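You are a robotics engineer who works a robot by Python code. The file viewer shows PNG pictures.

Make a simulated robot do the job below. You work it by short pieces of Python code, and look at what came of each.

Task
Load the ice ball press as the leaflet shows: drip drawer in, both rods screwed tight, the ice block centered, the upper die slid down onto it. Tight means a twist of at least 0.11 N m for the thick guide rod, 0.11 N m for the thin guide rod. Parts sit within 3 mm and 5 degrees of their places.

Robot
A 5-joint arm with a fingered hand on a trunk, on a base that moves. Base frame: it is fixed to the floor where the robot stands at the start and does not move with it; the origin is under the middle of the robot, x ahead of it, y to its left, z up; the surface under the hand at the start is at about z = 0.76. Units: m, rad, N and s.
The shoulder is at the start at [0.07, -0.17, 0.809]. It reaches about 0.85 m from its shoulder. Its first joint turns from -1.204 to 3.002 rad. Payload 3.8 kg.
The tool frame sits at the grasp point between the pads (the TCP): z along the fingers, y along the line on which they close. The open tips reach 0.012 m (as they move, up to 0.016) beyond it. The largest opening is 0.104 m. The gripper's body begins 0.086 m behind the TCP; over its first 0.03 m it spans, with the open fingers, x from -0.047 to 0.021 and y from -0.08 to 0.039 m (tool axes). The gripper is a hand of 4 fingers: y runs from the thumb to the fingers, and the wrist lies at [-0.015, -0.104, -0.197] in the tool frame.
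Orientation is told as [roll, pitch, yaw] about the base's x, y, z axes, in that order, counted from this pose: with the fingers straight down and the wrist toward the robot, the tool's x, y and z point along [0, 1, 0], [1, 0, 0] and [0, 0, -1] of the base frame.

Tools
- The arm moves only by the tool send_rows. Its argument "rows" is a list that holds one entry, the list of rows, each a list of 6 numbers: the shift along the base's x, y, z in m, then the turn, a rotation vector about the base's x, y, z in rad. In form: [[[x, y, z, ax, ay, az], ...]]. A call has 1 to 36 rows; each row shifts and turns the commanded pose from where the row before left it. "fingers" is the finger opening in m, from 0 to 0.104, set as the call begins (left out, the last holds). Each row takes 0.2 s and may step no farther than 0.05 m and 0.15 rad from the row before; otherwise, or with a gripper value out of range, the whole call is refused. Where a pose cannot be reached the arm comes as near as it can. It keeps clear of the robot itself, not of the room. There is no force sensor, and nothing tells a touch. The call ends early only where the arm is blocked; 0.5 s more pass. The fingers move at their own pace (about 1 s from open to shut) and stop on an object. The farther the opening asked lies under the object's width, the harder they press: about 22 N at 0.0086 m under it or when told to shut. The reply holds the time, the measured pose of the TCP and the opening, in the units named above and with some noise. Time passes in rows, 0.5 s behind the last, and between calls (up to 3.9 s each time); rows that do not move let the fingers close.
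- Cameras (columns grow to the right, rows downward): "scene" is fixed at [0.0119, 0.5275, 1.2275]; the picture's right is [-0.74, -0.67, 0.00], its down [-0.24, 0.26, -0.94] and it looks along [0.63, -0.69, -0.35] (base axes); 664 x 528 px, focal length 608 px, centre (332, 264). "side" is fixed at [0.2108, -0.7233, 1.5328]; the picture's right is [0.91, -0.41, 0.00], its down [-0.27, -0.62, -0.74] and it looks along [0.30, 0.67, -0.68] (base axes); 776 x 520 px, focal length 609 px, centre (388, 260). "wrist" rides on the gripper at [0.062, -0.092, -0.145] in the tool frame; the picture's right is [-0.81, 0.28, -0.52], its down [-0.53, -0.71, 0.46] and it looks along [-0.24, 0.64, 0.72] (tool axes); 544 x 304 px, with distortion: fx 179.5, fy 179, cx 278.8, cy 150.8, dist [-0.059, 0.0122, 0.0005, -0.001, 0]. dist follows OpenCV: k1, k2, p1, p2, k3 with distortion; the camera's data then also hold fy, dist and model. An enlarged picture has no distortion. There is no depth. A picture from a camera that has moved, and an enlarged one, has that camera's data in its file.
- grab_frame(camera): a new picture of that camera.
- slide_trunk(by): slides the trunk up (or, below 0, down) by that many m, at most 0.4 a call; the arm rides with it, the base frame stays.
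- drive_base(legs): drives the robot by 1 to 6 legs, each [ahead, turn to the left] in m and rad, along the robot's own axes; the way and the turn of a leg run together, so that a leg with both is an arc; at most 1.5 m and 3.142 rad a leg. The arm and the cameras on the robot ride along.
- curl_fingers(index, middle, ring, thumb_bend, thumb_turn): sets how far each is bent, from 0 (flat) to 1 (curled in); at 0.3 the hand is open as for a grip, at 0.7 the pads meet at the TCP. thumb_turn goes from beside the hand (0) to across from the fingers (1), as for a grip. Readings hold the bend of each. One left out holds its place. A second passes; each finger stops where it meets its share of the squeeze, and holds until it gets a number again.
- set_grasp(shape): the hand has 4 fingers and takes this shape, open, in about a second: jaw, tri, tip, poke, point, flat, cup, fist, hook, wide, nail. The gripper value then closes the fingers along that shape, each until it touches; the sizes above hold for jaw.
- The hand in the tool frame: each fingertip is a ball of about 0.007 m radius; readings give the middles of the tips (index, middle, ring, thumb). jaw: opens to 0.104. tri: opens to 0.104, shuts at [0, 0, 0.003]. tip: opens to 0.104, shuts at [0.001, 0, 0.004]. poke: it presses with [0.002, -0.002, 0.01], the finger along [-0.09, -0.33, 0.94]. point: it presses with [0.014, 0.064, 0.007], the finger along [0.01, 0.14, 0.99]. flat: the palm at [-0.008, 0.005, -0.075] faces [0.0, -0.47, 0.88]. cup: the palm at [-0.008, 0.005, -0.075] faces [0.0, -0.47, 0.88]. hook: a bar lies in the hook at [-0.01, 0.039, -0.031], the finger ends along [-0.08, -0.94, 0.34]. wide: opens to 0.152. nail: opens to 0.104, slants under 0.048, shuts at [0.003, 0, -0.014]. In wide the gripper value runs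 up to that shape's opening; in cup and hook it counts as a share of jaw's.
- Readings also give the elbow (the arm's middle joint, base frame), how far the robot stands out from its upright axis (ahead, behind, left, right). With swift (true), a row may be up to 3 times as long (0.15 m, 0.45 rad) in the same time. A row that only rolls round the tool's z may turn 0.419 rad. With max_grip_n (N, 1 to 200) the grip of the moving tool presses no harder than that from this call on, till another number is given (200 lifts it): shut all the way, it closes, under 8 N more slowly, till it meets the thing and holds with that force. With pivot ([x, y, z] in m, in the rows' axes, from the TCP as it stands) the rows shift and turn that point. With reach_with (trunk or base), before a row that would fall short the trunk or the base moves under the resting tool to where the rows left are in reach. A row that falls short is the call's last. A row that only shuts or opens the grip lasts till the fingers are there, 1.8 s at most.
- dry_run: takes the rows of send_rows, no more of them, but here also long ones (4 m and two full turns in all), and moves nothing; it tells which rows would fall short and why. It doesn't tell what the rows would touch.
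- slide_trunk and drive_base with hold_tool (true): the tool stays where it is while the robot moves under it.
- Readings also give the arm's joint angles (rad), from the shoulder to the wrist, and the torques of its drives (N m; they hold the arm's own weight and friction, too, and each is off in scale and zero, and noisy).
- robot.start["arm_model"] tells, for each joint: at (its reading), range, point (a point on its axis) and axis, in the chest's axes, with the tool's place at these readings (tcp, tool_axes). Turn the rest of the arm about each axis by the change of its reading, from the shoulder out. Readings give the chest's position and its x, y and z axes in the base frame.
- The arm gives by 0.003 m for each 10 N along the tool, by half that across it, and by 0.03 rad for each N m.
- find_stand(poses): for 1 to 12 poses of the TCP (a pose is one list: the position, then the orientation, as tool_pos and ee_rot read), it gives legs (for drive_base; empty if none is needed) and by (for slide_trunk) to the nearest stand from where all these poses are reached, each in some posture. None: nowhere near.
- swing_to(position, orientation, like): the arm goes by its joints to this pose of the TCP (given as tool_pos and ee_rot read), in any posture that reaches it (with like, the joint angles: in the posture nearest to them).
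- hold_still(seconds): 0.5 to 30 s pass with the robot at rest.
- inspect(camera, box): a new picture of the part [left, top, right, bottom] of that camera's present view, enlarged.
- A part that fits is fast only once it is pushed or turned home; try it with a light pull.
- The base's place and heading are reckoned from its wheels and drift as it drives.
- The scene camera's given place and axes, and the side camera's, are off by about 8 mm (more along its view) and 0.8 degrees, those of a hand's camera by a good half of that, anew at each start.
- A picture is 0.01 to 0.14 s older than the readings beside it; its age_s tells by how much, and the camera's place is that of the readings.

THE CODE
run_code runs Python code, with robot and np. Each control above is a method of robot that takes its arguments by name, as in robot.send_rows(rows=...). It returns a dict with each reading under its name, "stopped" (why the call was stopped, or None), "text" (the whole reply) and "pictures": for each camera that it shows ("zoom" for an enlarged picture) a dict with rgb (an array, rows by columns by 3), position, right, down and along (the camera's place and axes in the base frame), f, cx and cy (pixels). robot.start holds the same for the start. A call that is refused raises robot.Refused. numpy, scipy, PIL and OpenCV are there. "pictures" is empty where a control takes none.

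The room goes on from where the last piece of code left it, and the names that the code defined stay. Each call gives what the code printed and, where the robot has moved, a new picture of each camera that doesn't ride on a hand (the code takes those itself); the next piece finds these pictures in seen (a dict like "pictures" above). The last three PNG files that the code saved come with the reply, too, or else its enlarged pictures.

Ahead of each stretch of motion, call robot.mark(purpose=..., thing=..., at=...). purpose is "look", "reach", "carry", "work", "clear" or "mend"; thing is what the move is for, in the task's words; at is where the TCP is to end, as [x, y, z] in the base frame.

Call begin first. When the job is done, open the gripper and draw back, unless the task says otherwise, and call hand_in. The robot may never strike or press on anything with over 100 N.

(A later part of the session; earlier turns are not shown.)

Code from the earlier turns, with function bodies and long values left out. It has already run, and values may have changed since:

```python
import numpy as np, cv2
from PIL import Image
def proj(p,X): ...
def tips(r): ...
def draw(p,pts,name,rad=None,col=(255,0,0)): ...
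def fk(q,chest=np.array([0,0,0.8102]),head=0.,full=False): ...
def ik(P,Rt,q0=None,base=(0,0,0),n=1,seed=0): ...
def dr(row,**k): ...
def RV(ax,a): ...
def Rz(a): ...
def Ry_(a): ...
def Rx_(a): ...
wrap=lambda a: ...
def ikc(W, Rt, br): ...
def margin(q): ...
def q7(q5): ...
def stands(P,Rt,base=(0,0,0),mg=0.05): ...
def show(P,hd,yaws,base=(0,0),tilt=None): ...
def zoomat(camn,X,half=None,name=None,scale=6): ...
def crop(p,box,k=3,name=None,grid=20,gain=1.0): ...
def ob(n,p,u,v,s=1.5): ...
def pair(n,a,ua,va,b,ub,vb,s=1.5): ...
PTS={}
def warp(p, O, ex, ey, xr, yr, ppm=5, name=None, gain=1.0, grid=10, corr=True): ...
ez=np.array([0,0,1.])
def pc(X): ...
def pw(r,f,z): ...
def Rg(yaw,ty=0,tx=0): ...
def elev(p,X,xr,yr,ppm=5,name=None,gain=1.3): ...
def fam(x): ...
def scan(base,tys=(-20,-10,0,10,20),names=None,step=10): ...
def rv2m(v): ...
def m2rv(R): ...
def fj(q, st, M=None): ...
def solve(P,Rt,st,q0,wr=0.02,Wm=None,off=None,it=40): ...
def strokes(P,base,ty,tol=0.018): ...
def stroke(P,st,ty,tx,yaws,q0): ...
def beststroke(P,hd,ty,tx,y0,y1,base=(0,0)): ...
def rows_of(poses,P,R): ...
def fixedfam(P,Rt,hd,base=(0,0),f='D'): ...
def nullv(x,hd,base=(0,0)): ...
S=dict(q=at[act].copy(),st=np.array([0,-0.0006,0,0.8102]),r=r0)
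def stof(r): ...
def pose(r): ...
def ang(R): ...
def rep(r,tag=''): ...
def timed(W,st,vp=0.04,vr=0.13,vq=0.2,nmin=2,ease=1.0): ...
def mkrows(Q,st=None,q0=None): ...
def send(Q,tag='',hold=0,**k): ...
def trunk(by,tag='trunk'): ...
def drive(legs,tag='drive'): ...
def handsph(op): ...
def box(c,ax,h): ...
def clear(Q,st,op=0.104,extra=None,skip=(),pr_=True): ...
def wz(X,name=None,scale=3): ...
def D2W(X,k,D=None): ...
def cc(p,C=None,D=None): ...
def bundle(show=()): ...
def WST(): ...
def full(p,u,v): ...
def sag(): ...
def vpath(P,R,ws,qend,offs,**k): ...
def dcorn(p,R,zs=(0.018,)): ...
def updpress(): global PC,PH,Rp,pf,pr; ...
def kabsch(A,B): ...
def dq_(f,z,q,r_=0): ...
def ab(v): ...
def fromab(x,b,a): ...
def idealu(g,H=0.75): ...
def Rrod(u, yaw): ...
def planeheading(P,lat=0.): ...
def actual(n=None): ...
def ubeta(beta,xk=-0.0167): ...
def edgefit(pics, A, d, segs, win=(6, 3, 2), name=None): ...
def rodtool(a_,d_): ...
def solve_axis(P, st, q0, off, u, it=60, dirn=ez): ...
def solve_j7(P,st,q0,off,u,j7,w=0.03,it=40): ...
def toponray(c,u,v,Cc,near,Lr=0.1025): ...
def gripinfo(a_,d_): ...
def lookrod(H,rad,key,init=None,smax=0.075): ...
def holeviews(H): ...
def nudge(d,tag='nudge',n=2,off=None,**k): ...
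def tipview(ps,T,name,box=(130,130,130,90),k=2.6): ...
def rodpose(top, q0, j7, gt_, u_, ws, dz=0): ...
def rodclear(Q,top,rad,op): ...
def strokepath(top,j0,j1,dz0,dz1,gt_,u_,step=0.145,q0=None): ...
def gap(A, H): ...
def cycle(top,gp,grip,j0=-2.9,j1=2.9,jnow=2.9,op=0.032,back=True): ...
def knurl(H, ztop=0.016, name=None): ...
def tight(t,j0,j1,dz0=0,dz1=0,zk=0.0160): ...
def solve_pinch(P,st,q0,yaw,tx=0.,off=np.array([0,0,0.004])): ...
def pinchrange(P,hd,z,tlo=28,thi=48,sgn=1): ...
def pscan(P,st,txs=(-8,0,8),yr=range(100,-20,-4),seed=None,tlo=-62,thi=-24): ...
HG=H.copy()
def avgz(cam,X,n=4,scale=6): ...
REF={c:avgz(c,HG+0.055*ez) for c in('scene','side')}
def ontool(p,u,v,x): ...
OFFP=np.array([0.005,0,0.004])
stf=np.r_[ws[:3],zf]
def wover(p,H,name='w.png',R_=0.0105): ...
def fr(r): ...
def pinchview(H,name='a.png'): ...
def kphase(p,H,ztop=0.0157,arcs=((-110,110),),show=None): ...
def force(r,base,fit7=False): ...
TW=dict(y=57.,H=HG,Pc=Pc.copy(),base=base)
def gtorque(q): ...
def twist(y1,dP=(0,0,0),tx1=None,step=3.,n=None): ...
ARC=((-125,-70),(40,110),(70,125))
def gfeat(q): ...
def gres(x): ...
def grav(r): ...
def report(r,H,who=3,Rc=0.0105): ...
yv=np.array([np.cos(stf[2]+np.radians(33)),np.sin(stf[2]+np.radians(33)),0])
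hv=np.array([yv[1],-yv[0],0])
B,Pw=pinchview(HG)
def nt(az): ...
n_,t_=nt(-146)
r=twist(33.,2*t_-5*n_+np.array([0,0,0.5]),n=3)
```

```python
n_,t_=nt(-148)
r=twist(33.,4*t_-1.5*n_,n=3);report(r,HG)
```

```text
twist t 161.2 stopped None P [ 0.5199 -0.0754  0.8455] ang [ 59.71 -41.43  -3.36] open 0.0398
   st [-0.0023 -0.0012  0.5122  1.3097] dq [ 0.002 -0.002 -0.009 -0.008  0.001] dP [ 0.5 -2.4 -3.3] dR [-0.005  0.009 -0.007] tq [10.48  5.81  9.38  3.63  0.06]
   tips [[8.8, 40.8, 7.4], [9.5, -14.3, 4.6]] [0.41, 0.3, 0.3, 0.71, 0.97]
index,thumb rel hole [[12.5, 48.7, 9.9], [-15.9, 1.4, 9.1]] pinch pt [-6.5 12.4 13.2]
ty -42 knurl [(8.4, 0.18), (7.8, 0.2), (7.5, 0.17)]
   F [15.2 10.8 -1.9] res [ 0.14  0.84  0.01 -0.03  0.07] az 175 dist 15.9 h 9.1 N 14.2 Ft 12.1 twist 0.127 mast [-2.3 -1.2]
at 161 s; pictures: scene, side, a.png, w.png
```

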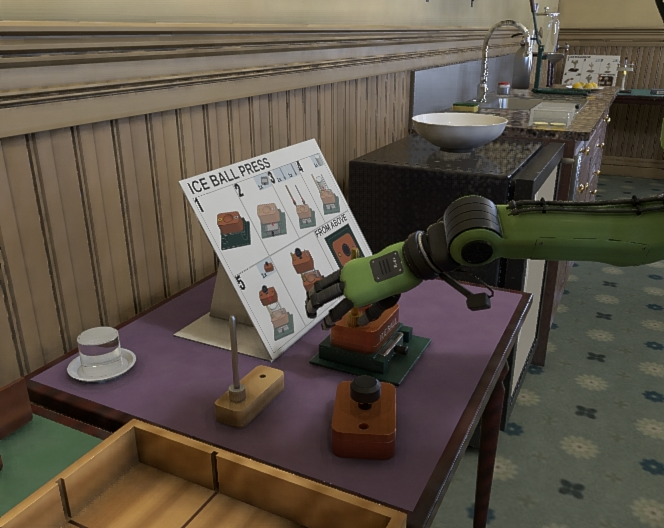

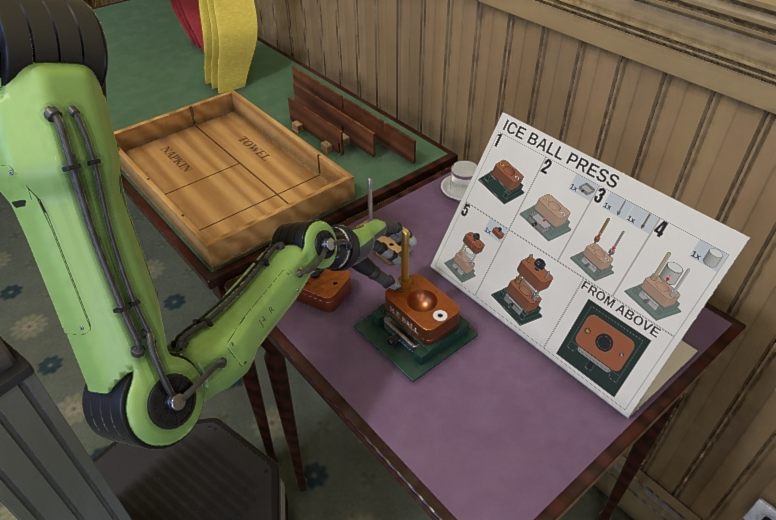

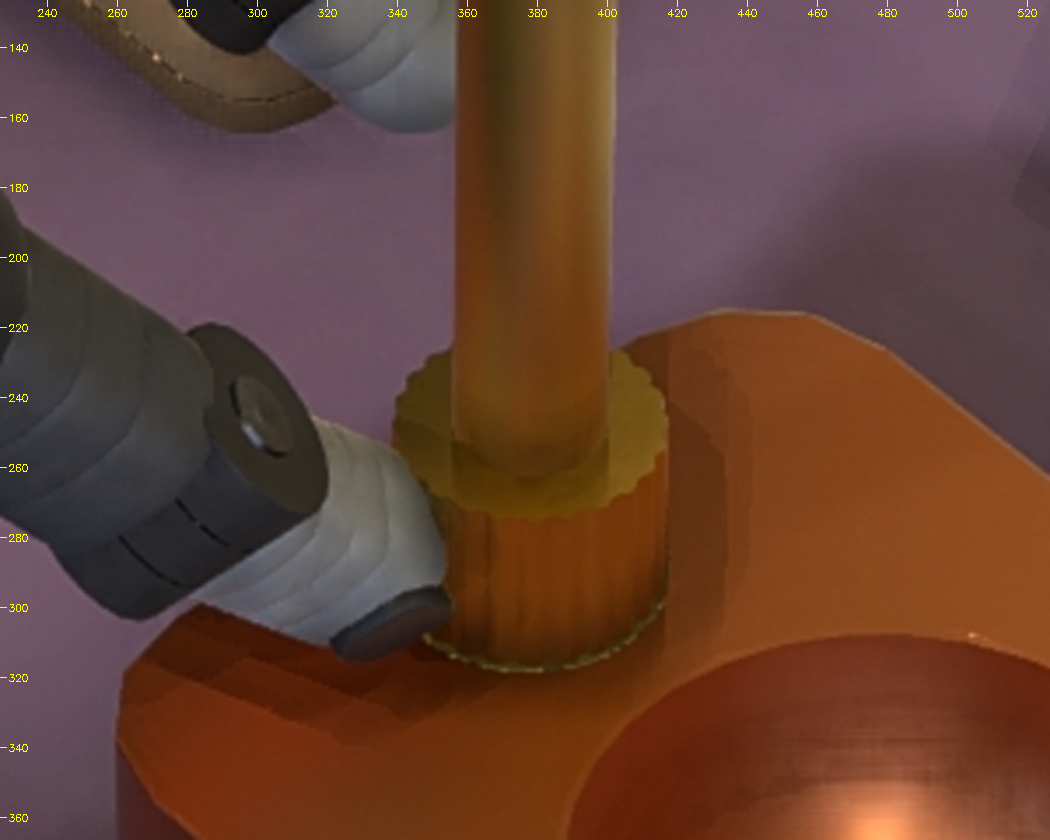

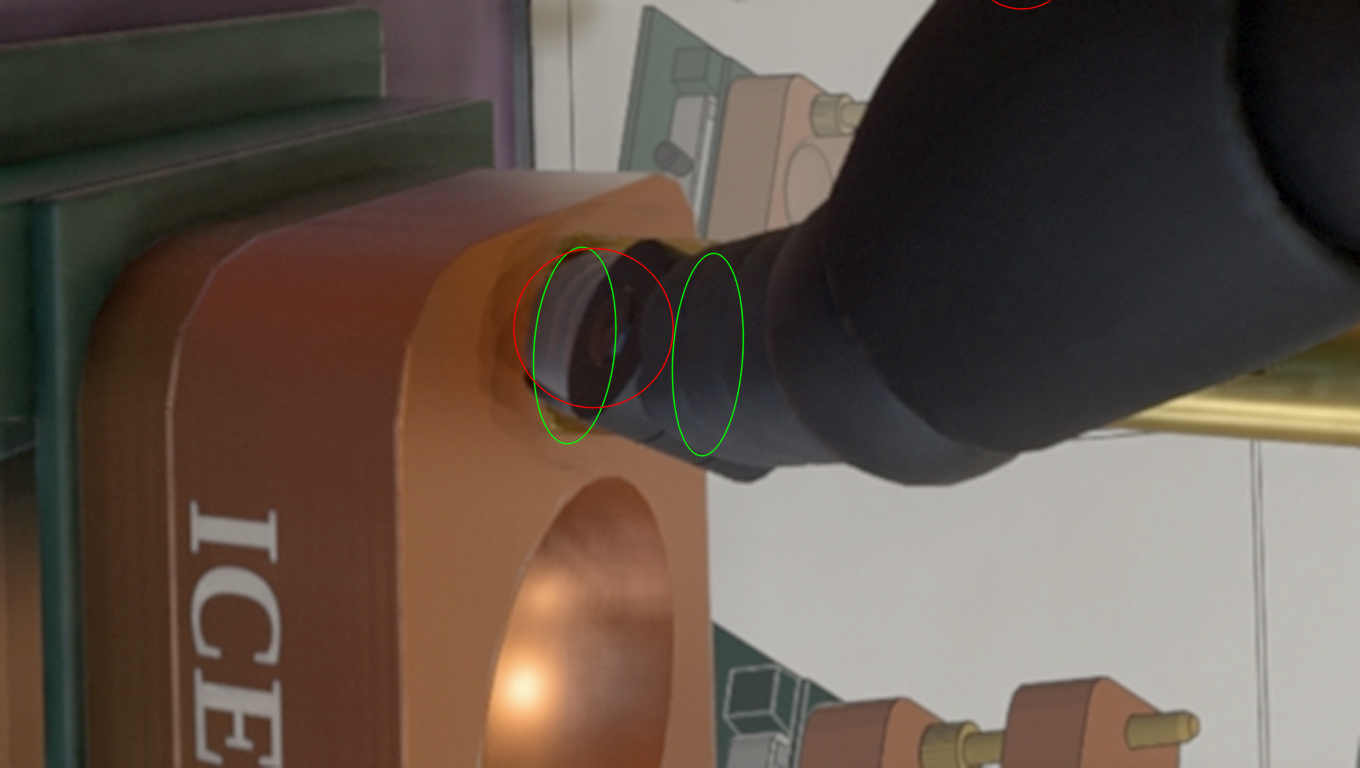

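```python
r=twist(33.,9*yv+5*hv+np.array([0,0,2.]),n=4);report(r,HG)
```

```text
twist t 162.3 stopped None P [ 0.5242 -0.071   0.8486] ang [ 59.63 -41.79  -2.77] open 0.045
   st [-0.0043 -0.0025  0.5114  1.3112] dq [-0.    -0.003 -0.001 -0.026  0.002] dP [-1.7 -2.  -3.7] dR [-0.009  0.019 -0.014] tq [13.52  6.8   8.78  4.45 -0.02]
   tips [[8.8, 40.8, 7.4], [12.7, -19.2, 5.3]] [0.41, 0.3, 0.3, 0.69, 0.95]
index,thumb rel hole [[17.2, 52.8, 12.6], [-15.6, 2.5, 9.5]] pinch pt [-2.2 16.7 16.2]
ty -43 knurl [(8.2, 0.11), (7.9, 0.19), (7.6, 0.17)]
   F [24.5 12.7 -5.4] res [ 0.45  0.46  0.05 -0.07  0.05] az 171 dist 15.8 h 9.5 N 22.2 Ft 16.5 twist 0.173 mast [-4.3 -2.5]
at 162 s; pictures: scene, side, a.png, w.png
```

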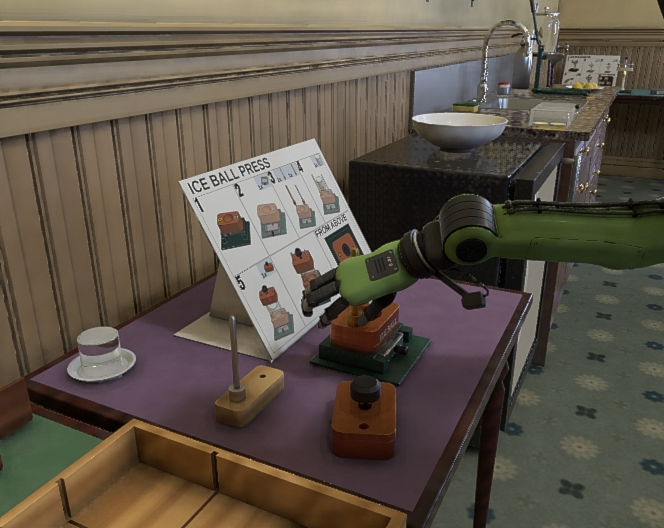

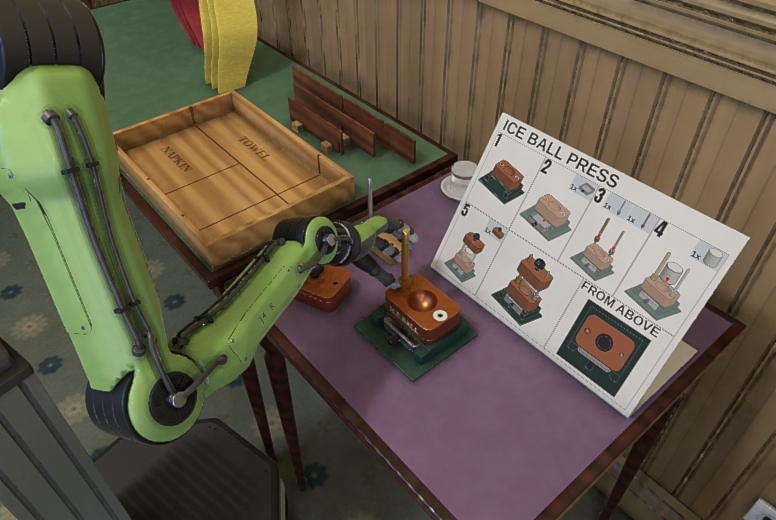

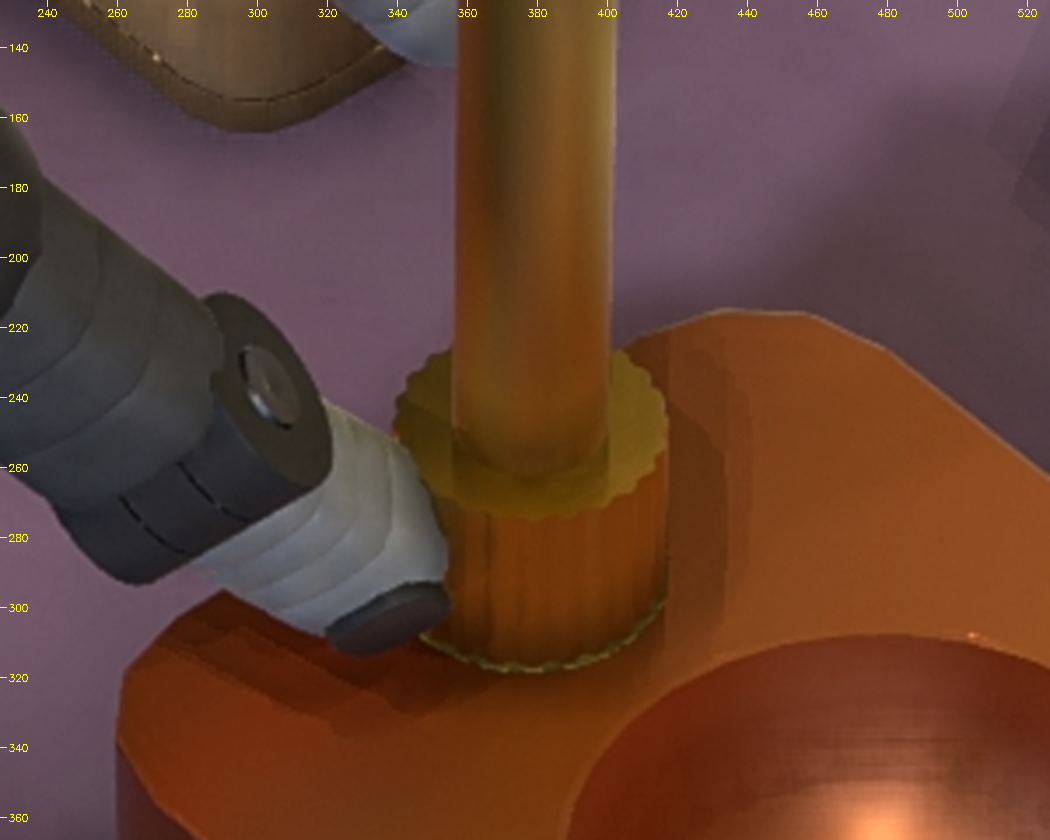

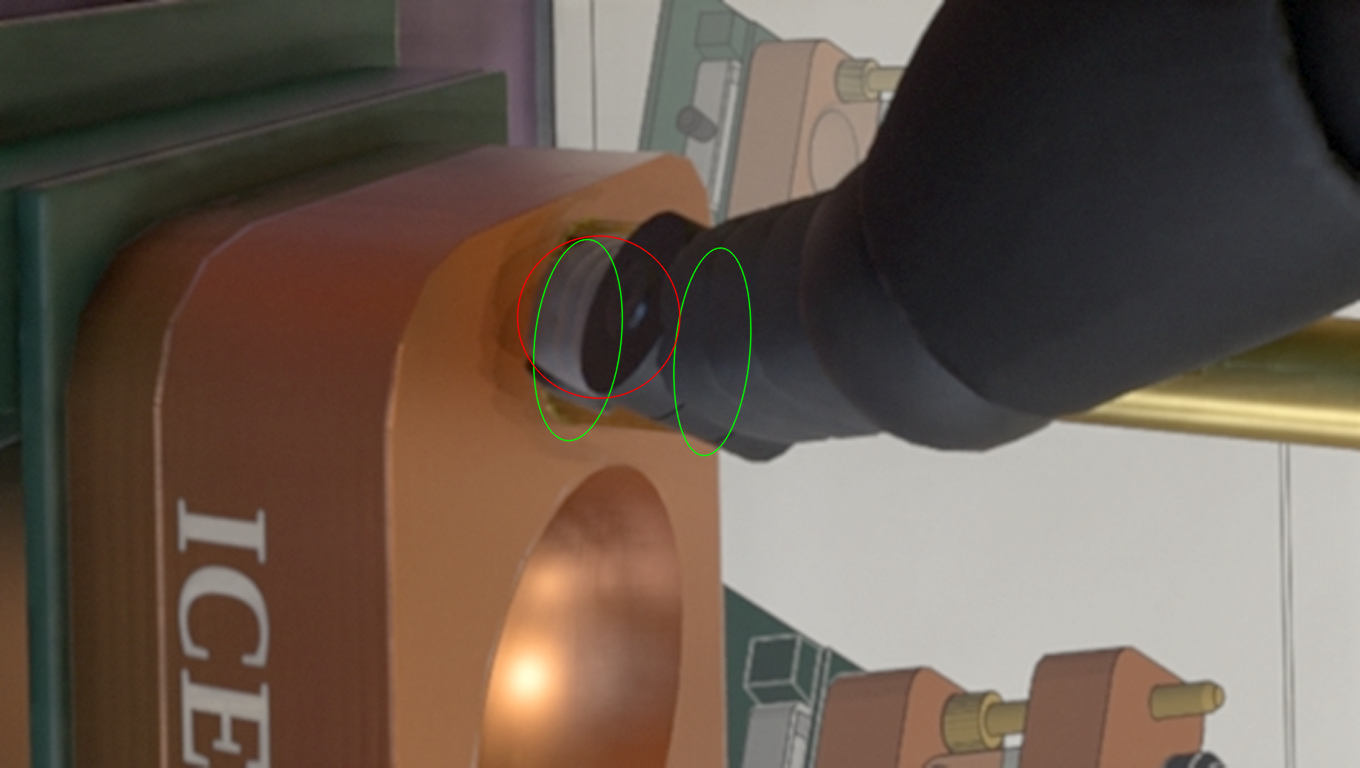

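```python
A=avgz('scene',HG+0.012*ez,n=5);B=avgz('side',HG+0.012*ez,n=5);o=[]
for p in(A,B):
    u,v=proj(cc(p),HG+np.array([-0.008,0,0.007]))[0].astype(int)
    im=(255*(p['rgb']/255.)**0.6).astype(np.uint8);o.append(crop({'rgb':im},(u-75,v-70,u+75,v+60),6))
Image.fromarray(np.hstack(o)).save('a.png')
p,wv=wz(HG+0.008*ez,None,scale=6);Image.fromarray((255*(p['rgb']/255.)**0.55).astype(np.uint8)).resize((1088,608),Image.LANCZOS).save('w.png')
```

```text
at 162 s; pictures: a.png, w.png
```

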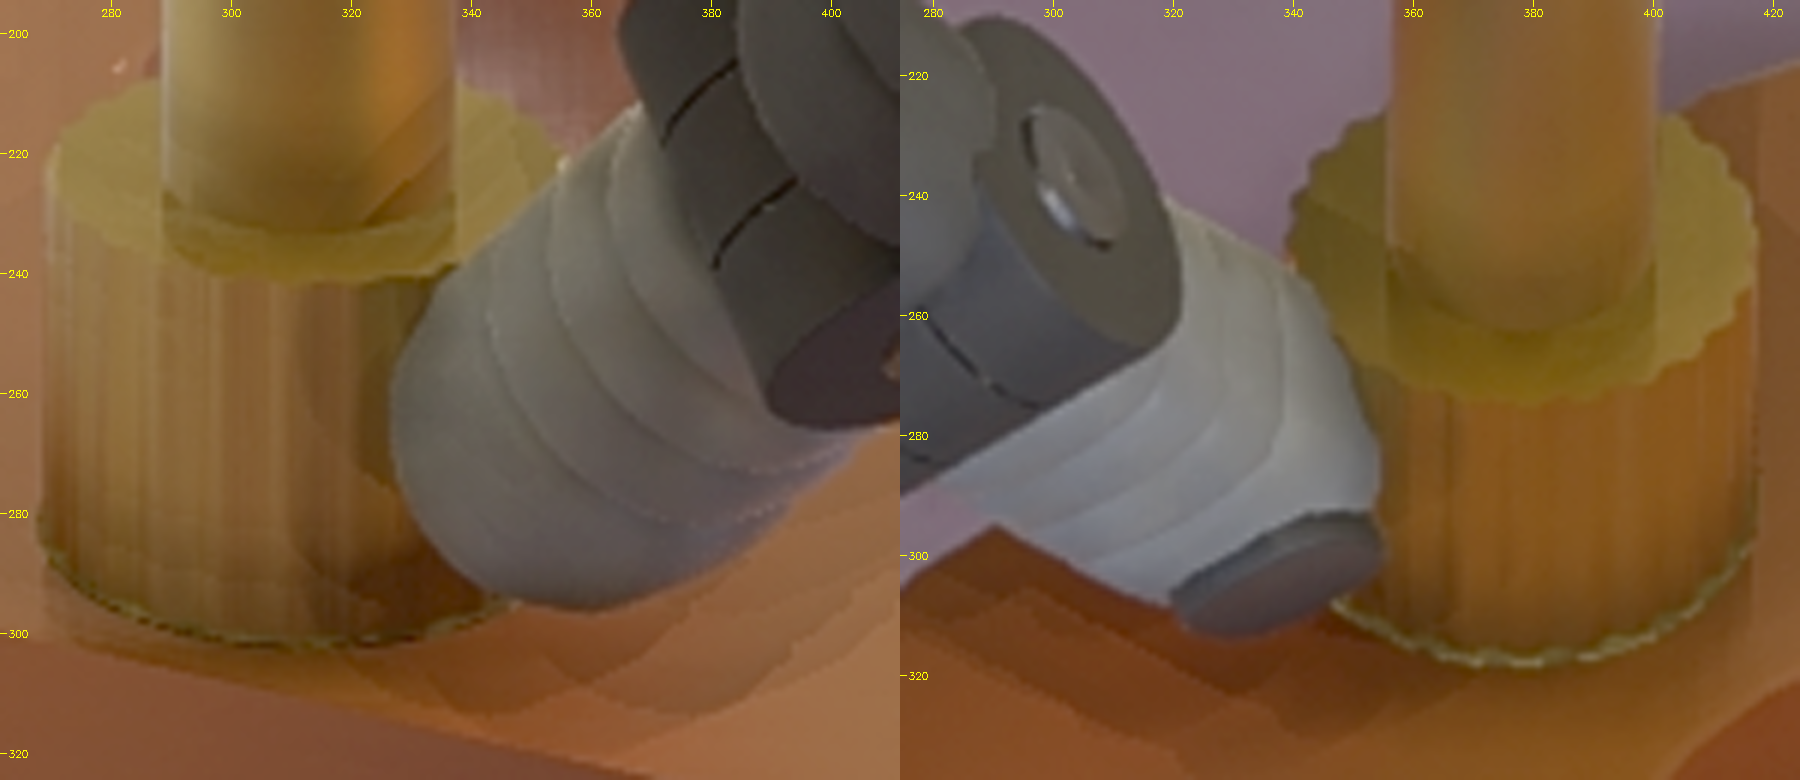

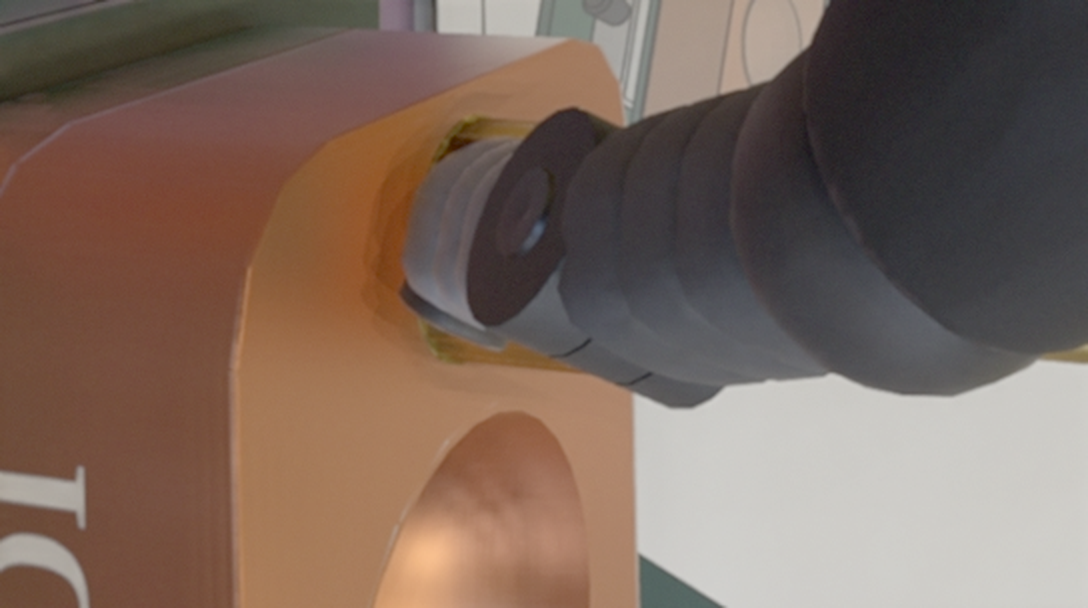

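```python
n_,t_=nt(175)
r=twist(33.,3.3*t_-1.2*n_+np.array([0,0,0.5]),n=3);report(r,HG)
```

```text
twist t 163.1 stopped None P [ 0.5264 -0.0686  0.8493] ang [ 59.69 -41.85  -2.77] open 0.0471
   st [-0.0034 -0.0024  0.5115  1.3105] dq [-0.001 -0.003  0.001 -0.029  0.005] dP [-1.9 -3.  -2.8] dR [-0.008  0.019 -0.013] tq [14.16  6.52  9.34  4.88  0.02]
   tips [[8.8, 40.8, 7.4], [11.9, -20.7, 6.0]] [0.41, 0.3, 0.3, 0.68, 0.95]
index,thumb rel hole [[19.4, 55.2, 13.3], [-13.2, 3.0, 10.1]] pinch pt [ 0.  19.1 16.9]
ty -43 knurl [(7.5, 0.17), (7.9, 0.2), (7.5, 0.17)]
   F [25.2 14.5 -5. ] res [ 0.67  0.34  0.07 -0.1   0.04] az 167 dist 13.5 h 10.1 N 21.3 Ft 19.8 twist 0.208 mast [-3.4 -2.4]
at 163 s; pictures: scene, side, a.png, w.png
```

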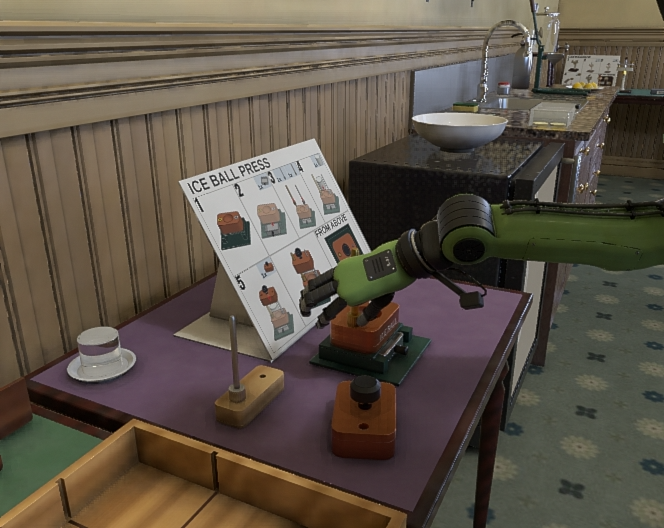

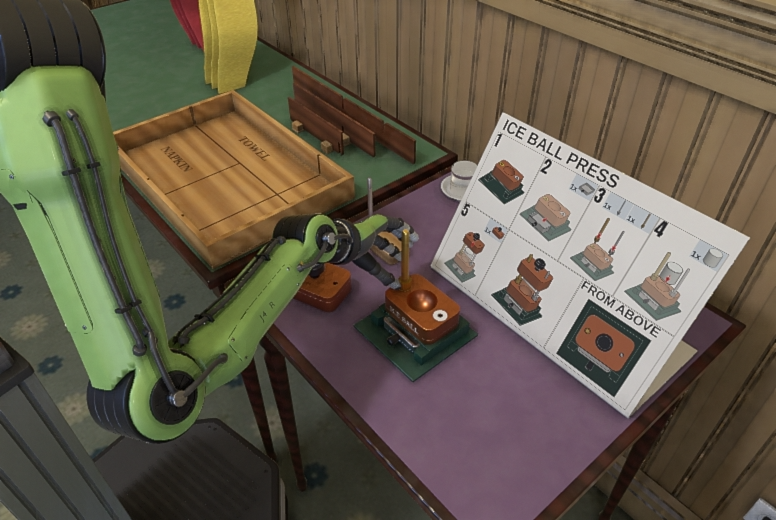

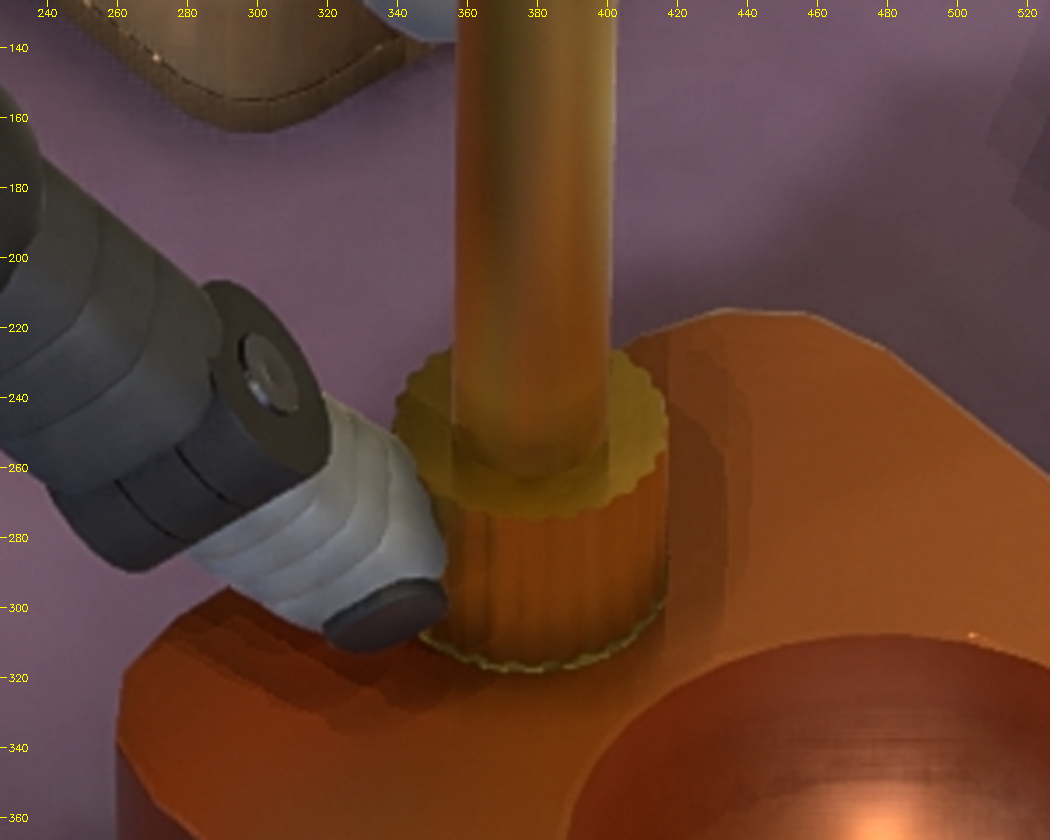

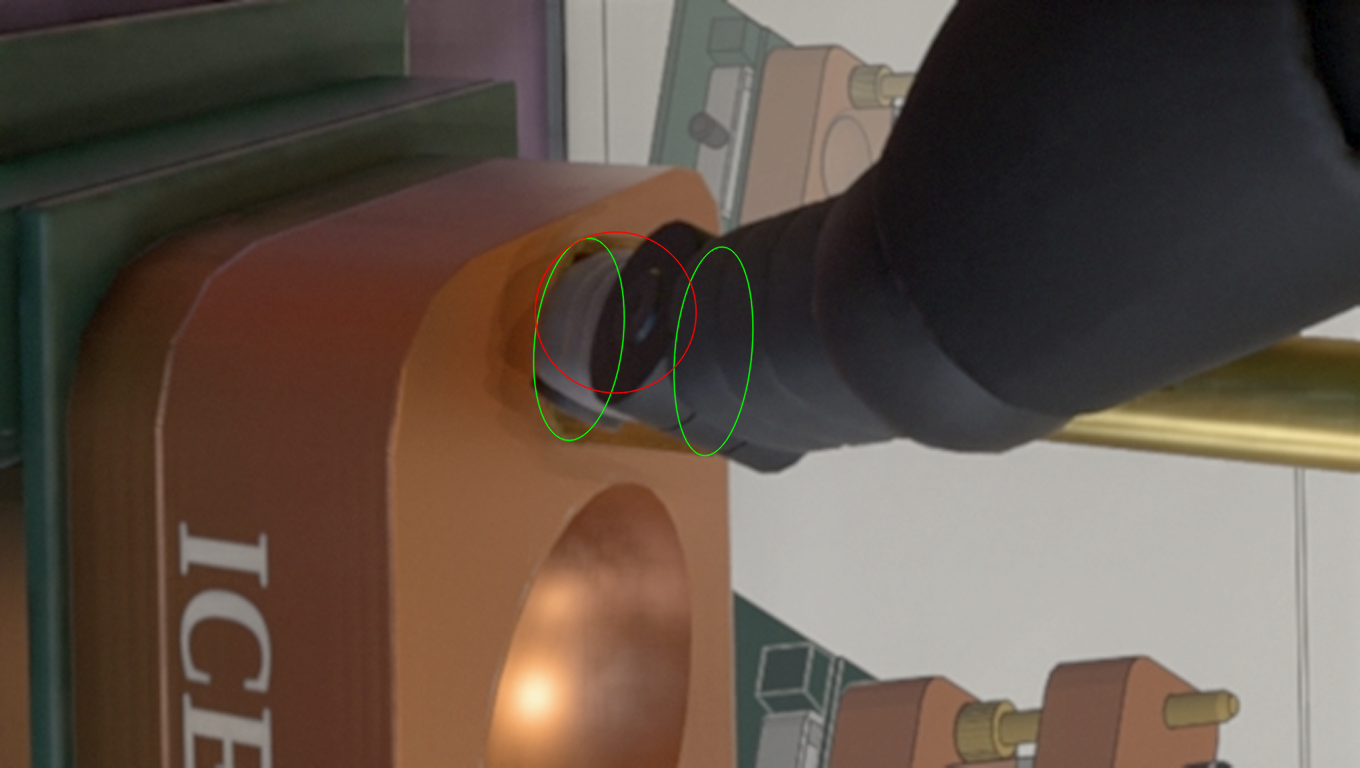

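```python
robot.mark(purpose='clear',thing='thick guide rod',at=[0.50,-0.078,0.965])
a=np.radians(200);d=32*np.array([np.cos(a),np.sin(a),0])+np.array([0,0,2.])
q=S['q'];Q=[]
for s in(0.12,0.32,0.58,0.83,1.0):
    q,e,t_=solve_pinch(TW['Pc']+d*1e-3*s,stf,q,stf[2]+np.radians(33),np.radians(3),OFFP);Q.append(q)
r=send(Q,'off');fr(r);report(r,HG)
Pa,Ra=actual();T=Pa+np.array(r['fingertips'])@Ra.T;print((1000*(T-HG)).round(1))
F,_=force(r,grav(r))
if np.linalg.norm(F)<6 and np.hypot(*(T-HG)[:,:2].T).min()>0.02:
    r=trunk(0.115);S['st'][3]=stof(r)[3]-0.0011
B=avgz('side',HG+0.012*ez,n=4);print(kphase(B,HG,arcs=ARC)[0],kphase(REF['side'],HG,arcs=ARC)[0]);Image.fromarray(B['rgb']).save('a.png')
```

```text
off t 164.6 stopped None P [ 0.5046 -0.0724  0.8508] ang [ 59.3  -40.09  -4.27] open 0.0229
   st [ 0.0008 -0.0003  0.512   1.3095] dq [ 0.008 -0.007 -0.014  0.014 -0.003] dP [ 1.8  2.2 -2.2] dR [ 0.004 -0.002 -0.005] tq [1.47 5.32 7.01 0.69 0.08]
   tips [[7.4, 45.8, 4.5], [6.3, 9.2, -2.4]] [0.4, 0.3, 0.3, 0.84, 1.0]
   F [-1.6 -0.1  1. ] res [ 0.06  0.85 -0.01 -0.02  0.06] az 130 dist 34.1 h 23.1 N -1.0 Ft -1.3 twist -0.014 mast [ 0.8 -0.3]
[[ -1.4  56.7  19.2]
 [ 16.5  61.   31.9]
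 [ 25.5  56.5  45.5]
 [-22.1  26.   23.1]]
trunk t 166.5 stopped None P [ 0.505  -0.0721  0.9649] ang [ 59.38 -40.08  -4.49] open 0.0201
   st [0.0008 0.0003 0.5117 1.4233] dq [ 0.01  -0.008 -0.01   0.007 -0.005] dP [ 2.3  2.  -1.9] dR [ 0.007 -0.003 -0.001] tq [1.45 6.92 6.82 0.61 0.27]
[(8.5, 0.18), (7.8, 0.17), (7.7, 0.15)] [(8.4, 0.15), (8.0, 0.17), (7.5, 0.15)]
at 167 s; pictures: scene, side, a.png
```

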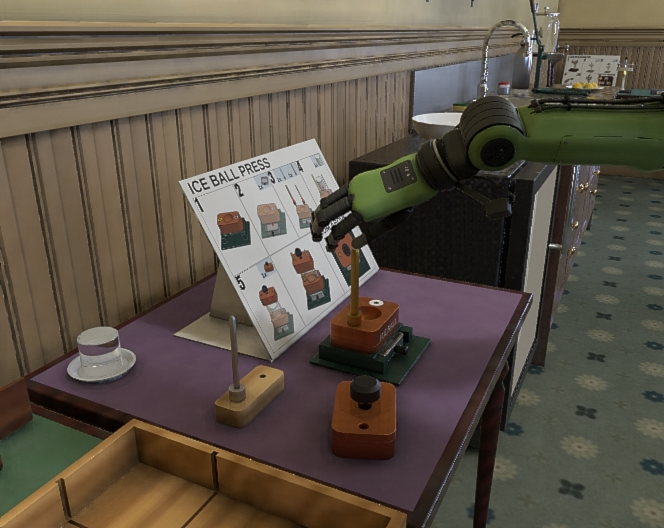

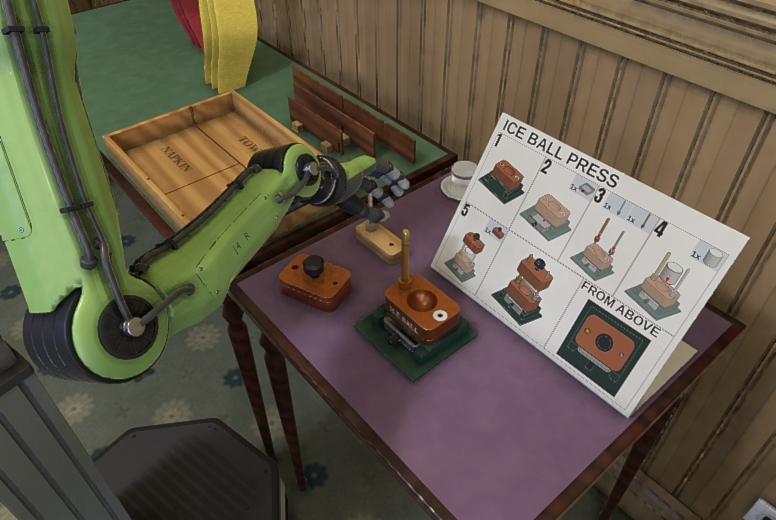

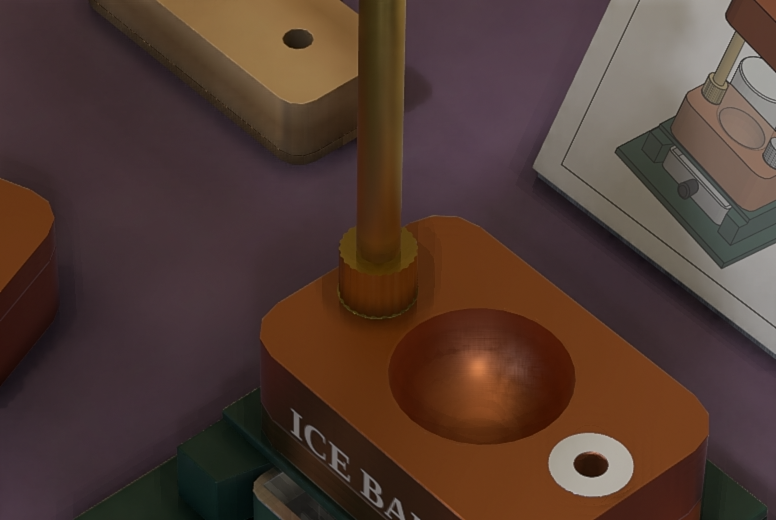

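```python
print({k:v.round(4) for k,v in PTS.items() if 'thin' in k or k in('white','gold')})
TR=np.array([0.5502,0.1119,0.9037])
A=avgz('scene',TR-0.06*ez,n=3,scale=5);c=cc(A);im=(255*(A['rgb']/255.)**0.7).astype(np.uint8)
uv=proj(c,np.array([TR,TR-0.102*ez,TR-0.118*ez]));print(uv)
for u,v in uv:cv2.drawMarker(im,(int(round(u)),int(round(v))),(255,0,0),cv2.MARKER_CROSS,10,1)
Image.fromarray(im).resize((996,792),Image.LANCZOS).save('a.png')
ws=WST();uz=np.array([0,0,-1.]);gP=np.array([0,0.001,0.]);SG=np.array([0.001,0.001,-0.002])
zg=TR[2]-0.021;dzt=0.046
qh,ep,et=solve_axis(np.r_[TR[:2],zg+dzt]-SG,ws,[0.2,0.05,1.5,-1.2,0.],gP,uz);print(qh,ep,et,ang(fj(qh,ws)[1]),ws)
W=[S['q']];p0=fj(S['q'],ws)[0];p1=fj(qh,ws)[0]
for s in np.linspace(0,1,7)[1:]:
    qq=S['q']+(qh-S['q'])*s;p,R,_,_=fj(qq,ws)
    if s<1:qq,_,_=solve(np.r_[p[:2],p0[2]+(p1[2]-p0[2])*s**3],R,ws,qq)
    W.append(qq)
Q=timed(W,ws,vp=0.035,vr=0.13);print(len(Q))
for q in Q: p,R,_,ps=fj(q,ws);print(q.round(2),p.round(3),ang(R))
clear(Q,ws,op=0.104)
```

```text
{'gold': array([ 0.5249, -0.0908,  0.826 ]), 'thinC': array([0.5504, 0.1119, 0.8011]), 'thinT': array([0.5503, 0.112 , 0.9037]), 'white': array([ 0.5481, -0.172 ,  0.8259])}
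[[303.257   26.8775]
 [327.6939 384.1146]
 [331.3217 437.1495]]
[ 0.1354  0.0279  1.6728 -1.1632  0.0463] [-0. -0.  0.] 8.537736462515939e-07 [26.56 -0.   -0.  ] [0.0006 0.0004 0.5042 1.4222]
10
[-0.43  0.48  2.1  -0.75 -0.33] [ 0.506 -0.075  0.966] [ 57.1  -38.8   -4.42]
[-0.38  0.45  2.09 -0.81 -0.29] [ 0.513 -0.069  0.966] [ 52.78 -36.07  -5.24]
[-0.31  0.4   2.06 -0.9  -0.24] [ 0.523 -0.056  0.965] [ 46.86 -31.6   -6.  ]
[-0.23  0.34  2.03 -0.98 -0.19] [ 0.531 -0.038  0.964] [ 41.68 -26.63  -6.19]
[-0.14  0.28  1.99 -1.06 -0.14] [ 0.538 -0.015  0.961] [ 37.29 -21.19  -5.77]
[-0.06  0.21  1.93 -1.12 -0.09] [0.543 0.014 0.956] [ 33.62 -15.38  -4.74]
[ 0.01  0.14  1.85 -1.16 -0.04] [0.546 0.046 0.949] [30.64 -9.58 -3.25]
[ 0.08  0.08  1.77 -1.17  0.  ] [0.549 0.079 0.942] [28.4  -4.55 -2.03]
[ 0.12  0.05  1.71 -1.16  0.03] [0.549 0.1   0.935] [27.14 -1.46 -0.81]
[ 0.14  0.03  1.67 -1.16  0.05] [0.548 0.11  0.931] [26.56 -0.   -0.  ]
{'thick': (0.022, 3, 12), 'thin': (0.047, 8, 0)}
at 167 s; pictures: a.png
```

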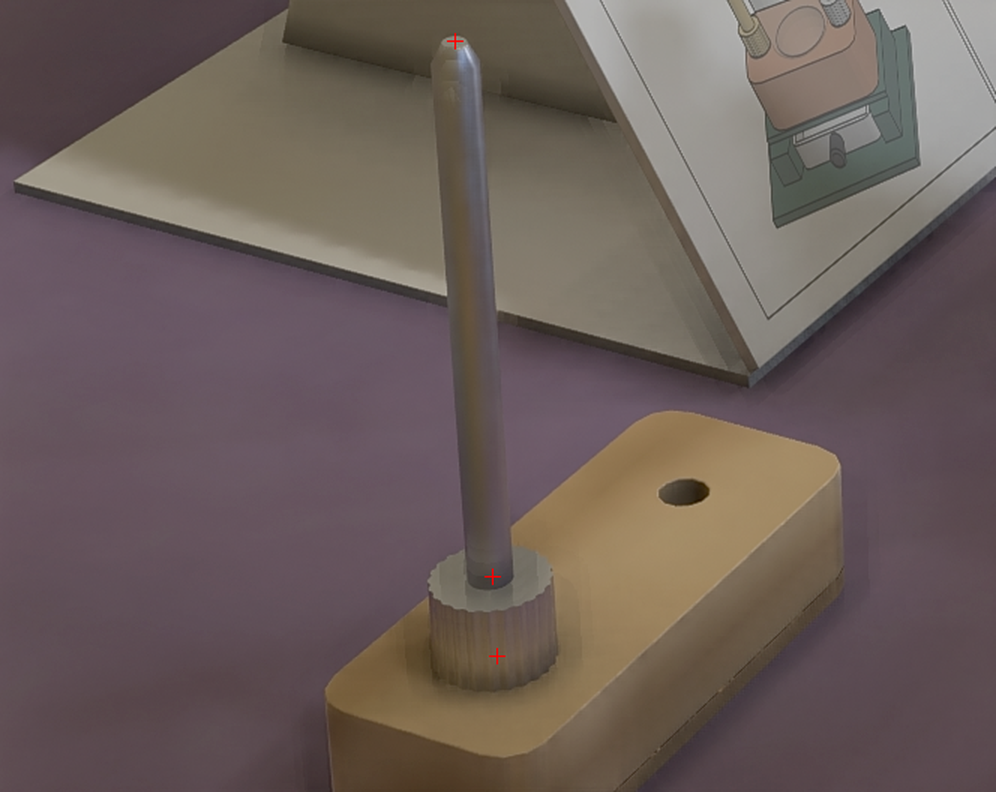

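```python
robot.mark(purpose='reach',thing='thin guide rod',at=[0.550,0.112,0.883])
r=robot.set_grasp(shape='tri');rep(r,'tri')
r=send(Q,'over thin',fingers=0.034);print(np.array(r['fingertips'])*1000)
Pa,Ra=actual();T=Pa+np.array(r['fingertips'])@Ra.T;print('rod in tool',(1000*Ra.T@(TR-Pa)).round(1),ang(Ra))
A=avgz('scene',Pa-0.012*ez,n=3);B=avgz('side',Pa-0.012*ez,n=3)
tipview([A,B],T,'a.png',box=(170,100,170,170),k=2.5)
p,wv=wz(TR,None,scale=3);wover(p,TR-0.0157*ez,R_=0.004)
```

```text
tri t 167.4 stopped None P [ 0.5048 -0.0724  0.9652] ang [ 59.46 -40.14  -4.27] open 0.0983
   st [0.0006 0.0002 0.5117 1.4233] dq [ 0.01  -0.007 -0.009  0.005 -0.003] dP [ 2.3  1.8 -1.6] dR [ 0.004 -0.003 -0.002] tq [1.84 6.55 6.78 0.64 0.2 ]
over thin t 170.8 stopped None P [0.5461 0.1163 0.9319] ang [26.87  0.17 -0.06] open 0.0348
   st [0.0007 0.0003 0.5117 1.4233] dq [ 0.003 -0.002 -0.003  0.001  0.003] dP [-1.5  1.8  0.1] dR [ 0.003  0.    -0.002] tq [9.63 0.77 6.89 0.58 0.16]
[[  8.8  24.5   4.5]
 [ -8.8  24.6   3.9]
 [-25.   -7.  -54.9]
 [ -0.5 -25.3   2.8]]
rod in tool [-1.9  2.8 28.2] [26.43  0.17 -0.06]
scene [[180.4, 210.2], [218.7, 173.7], [377.4, -107.5], [427.4, 212.0]]
side [[406.0, 189.9], [451.4, 209.1], [420.3, 102.0], [318.7, 271.3]]
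at 171 s; pictures: scene, side, a.png, w.png
```

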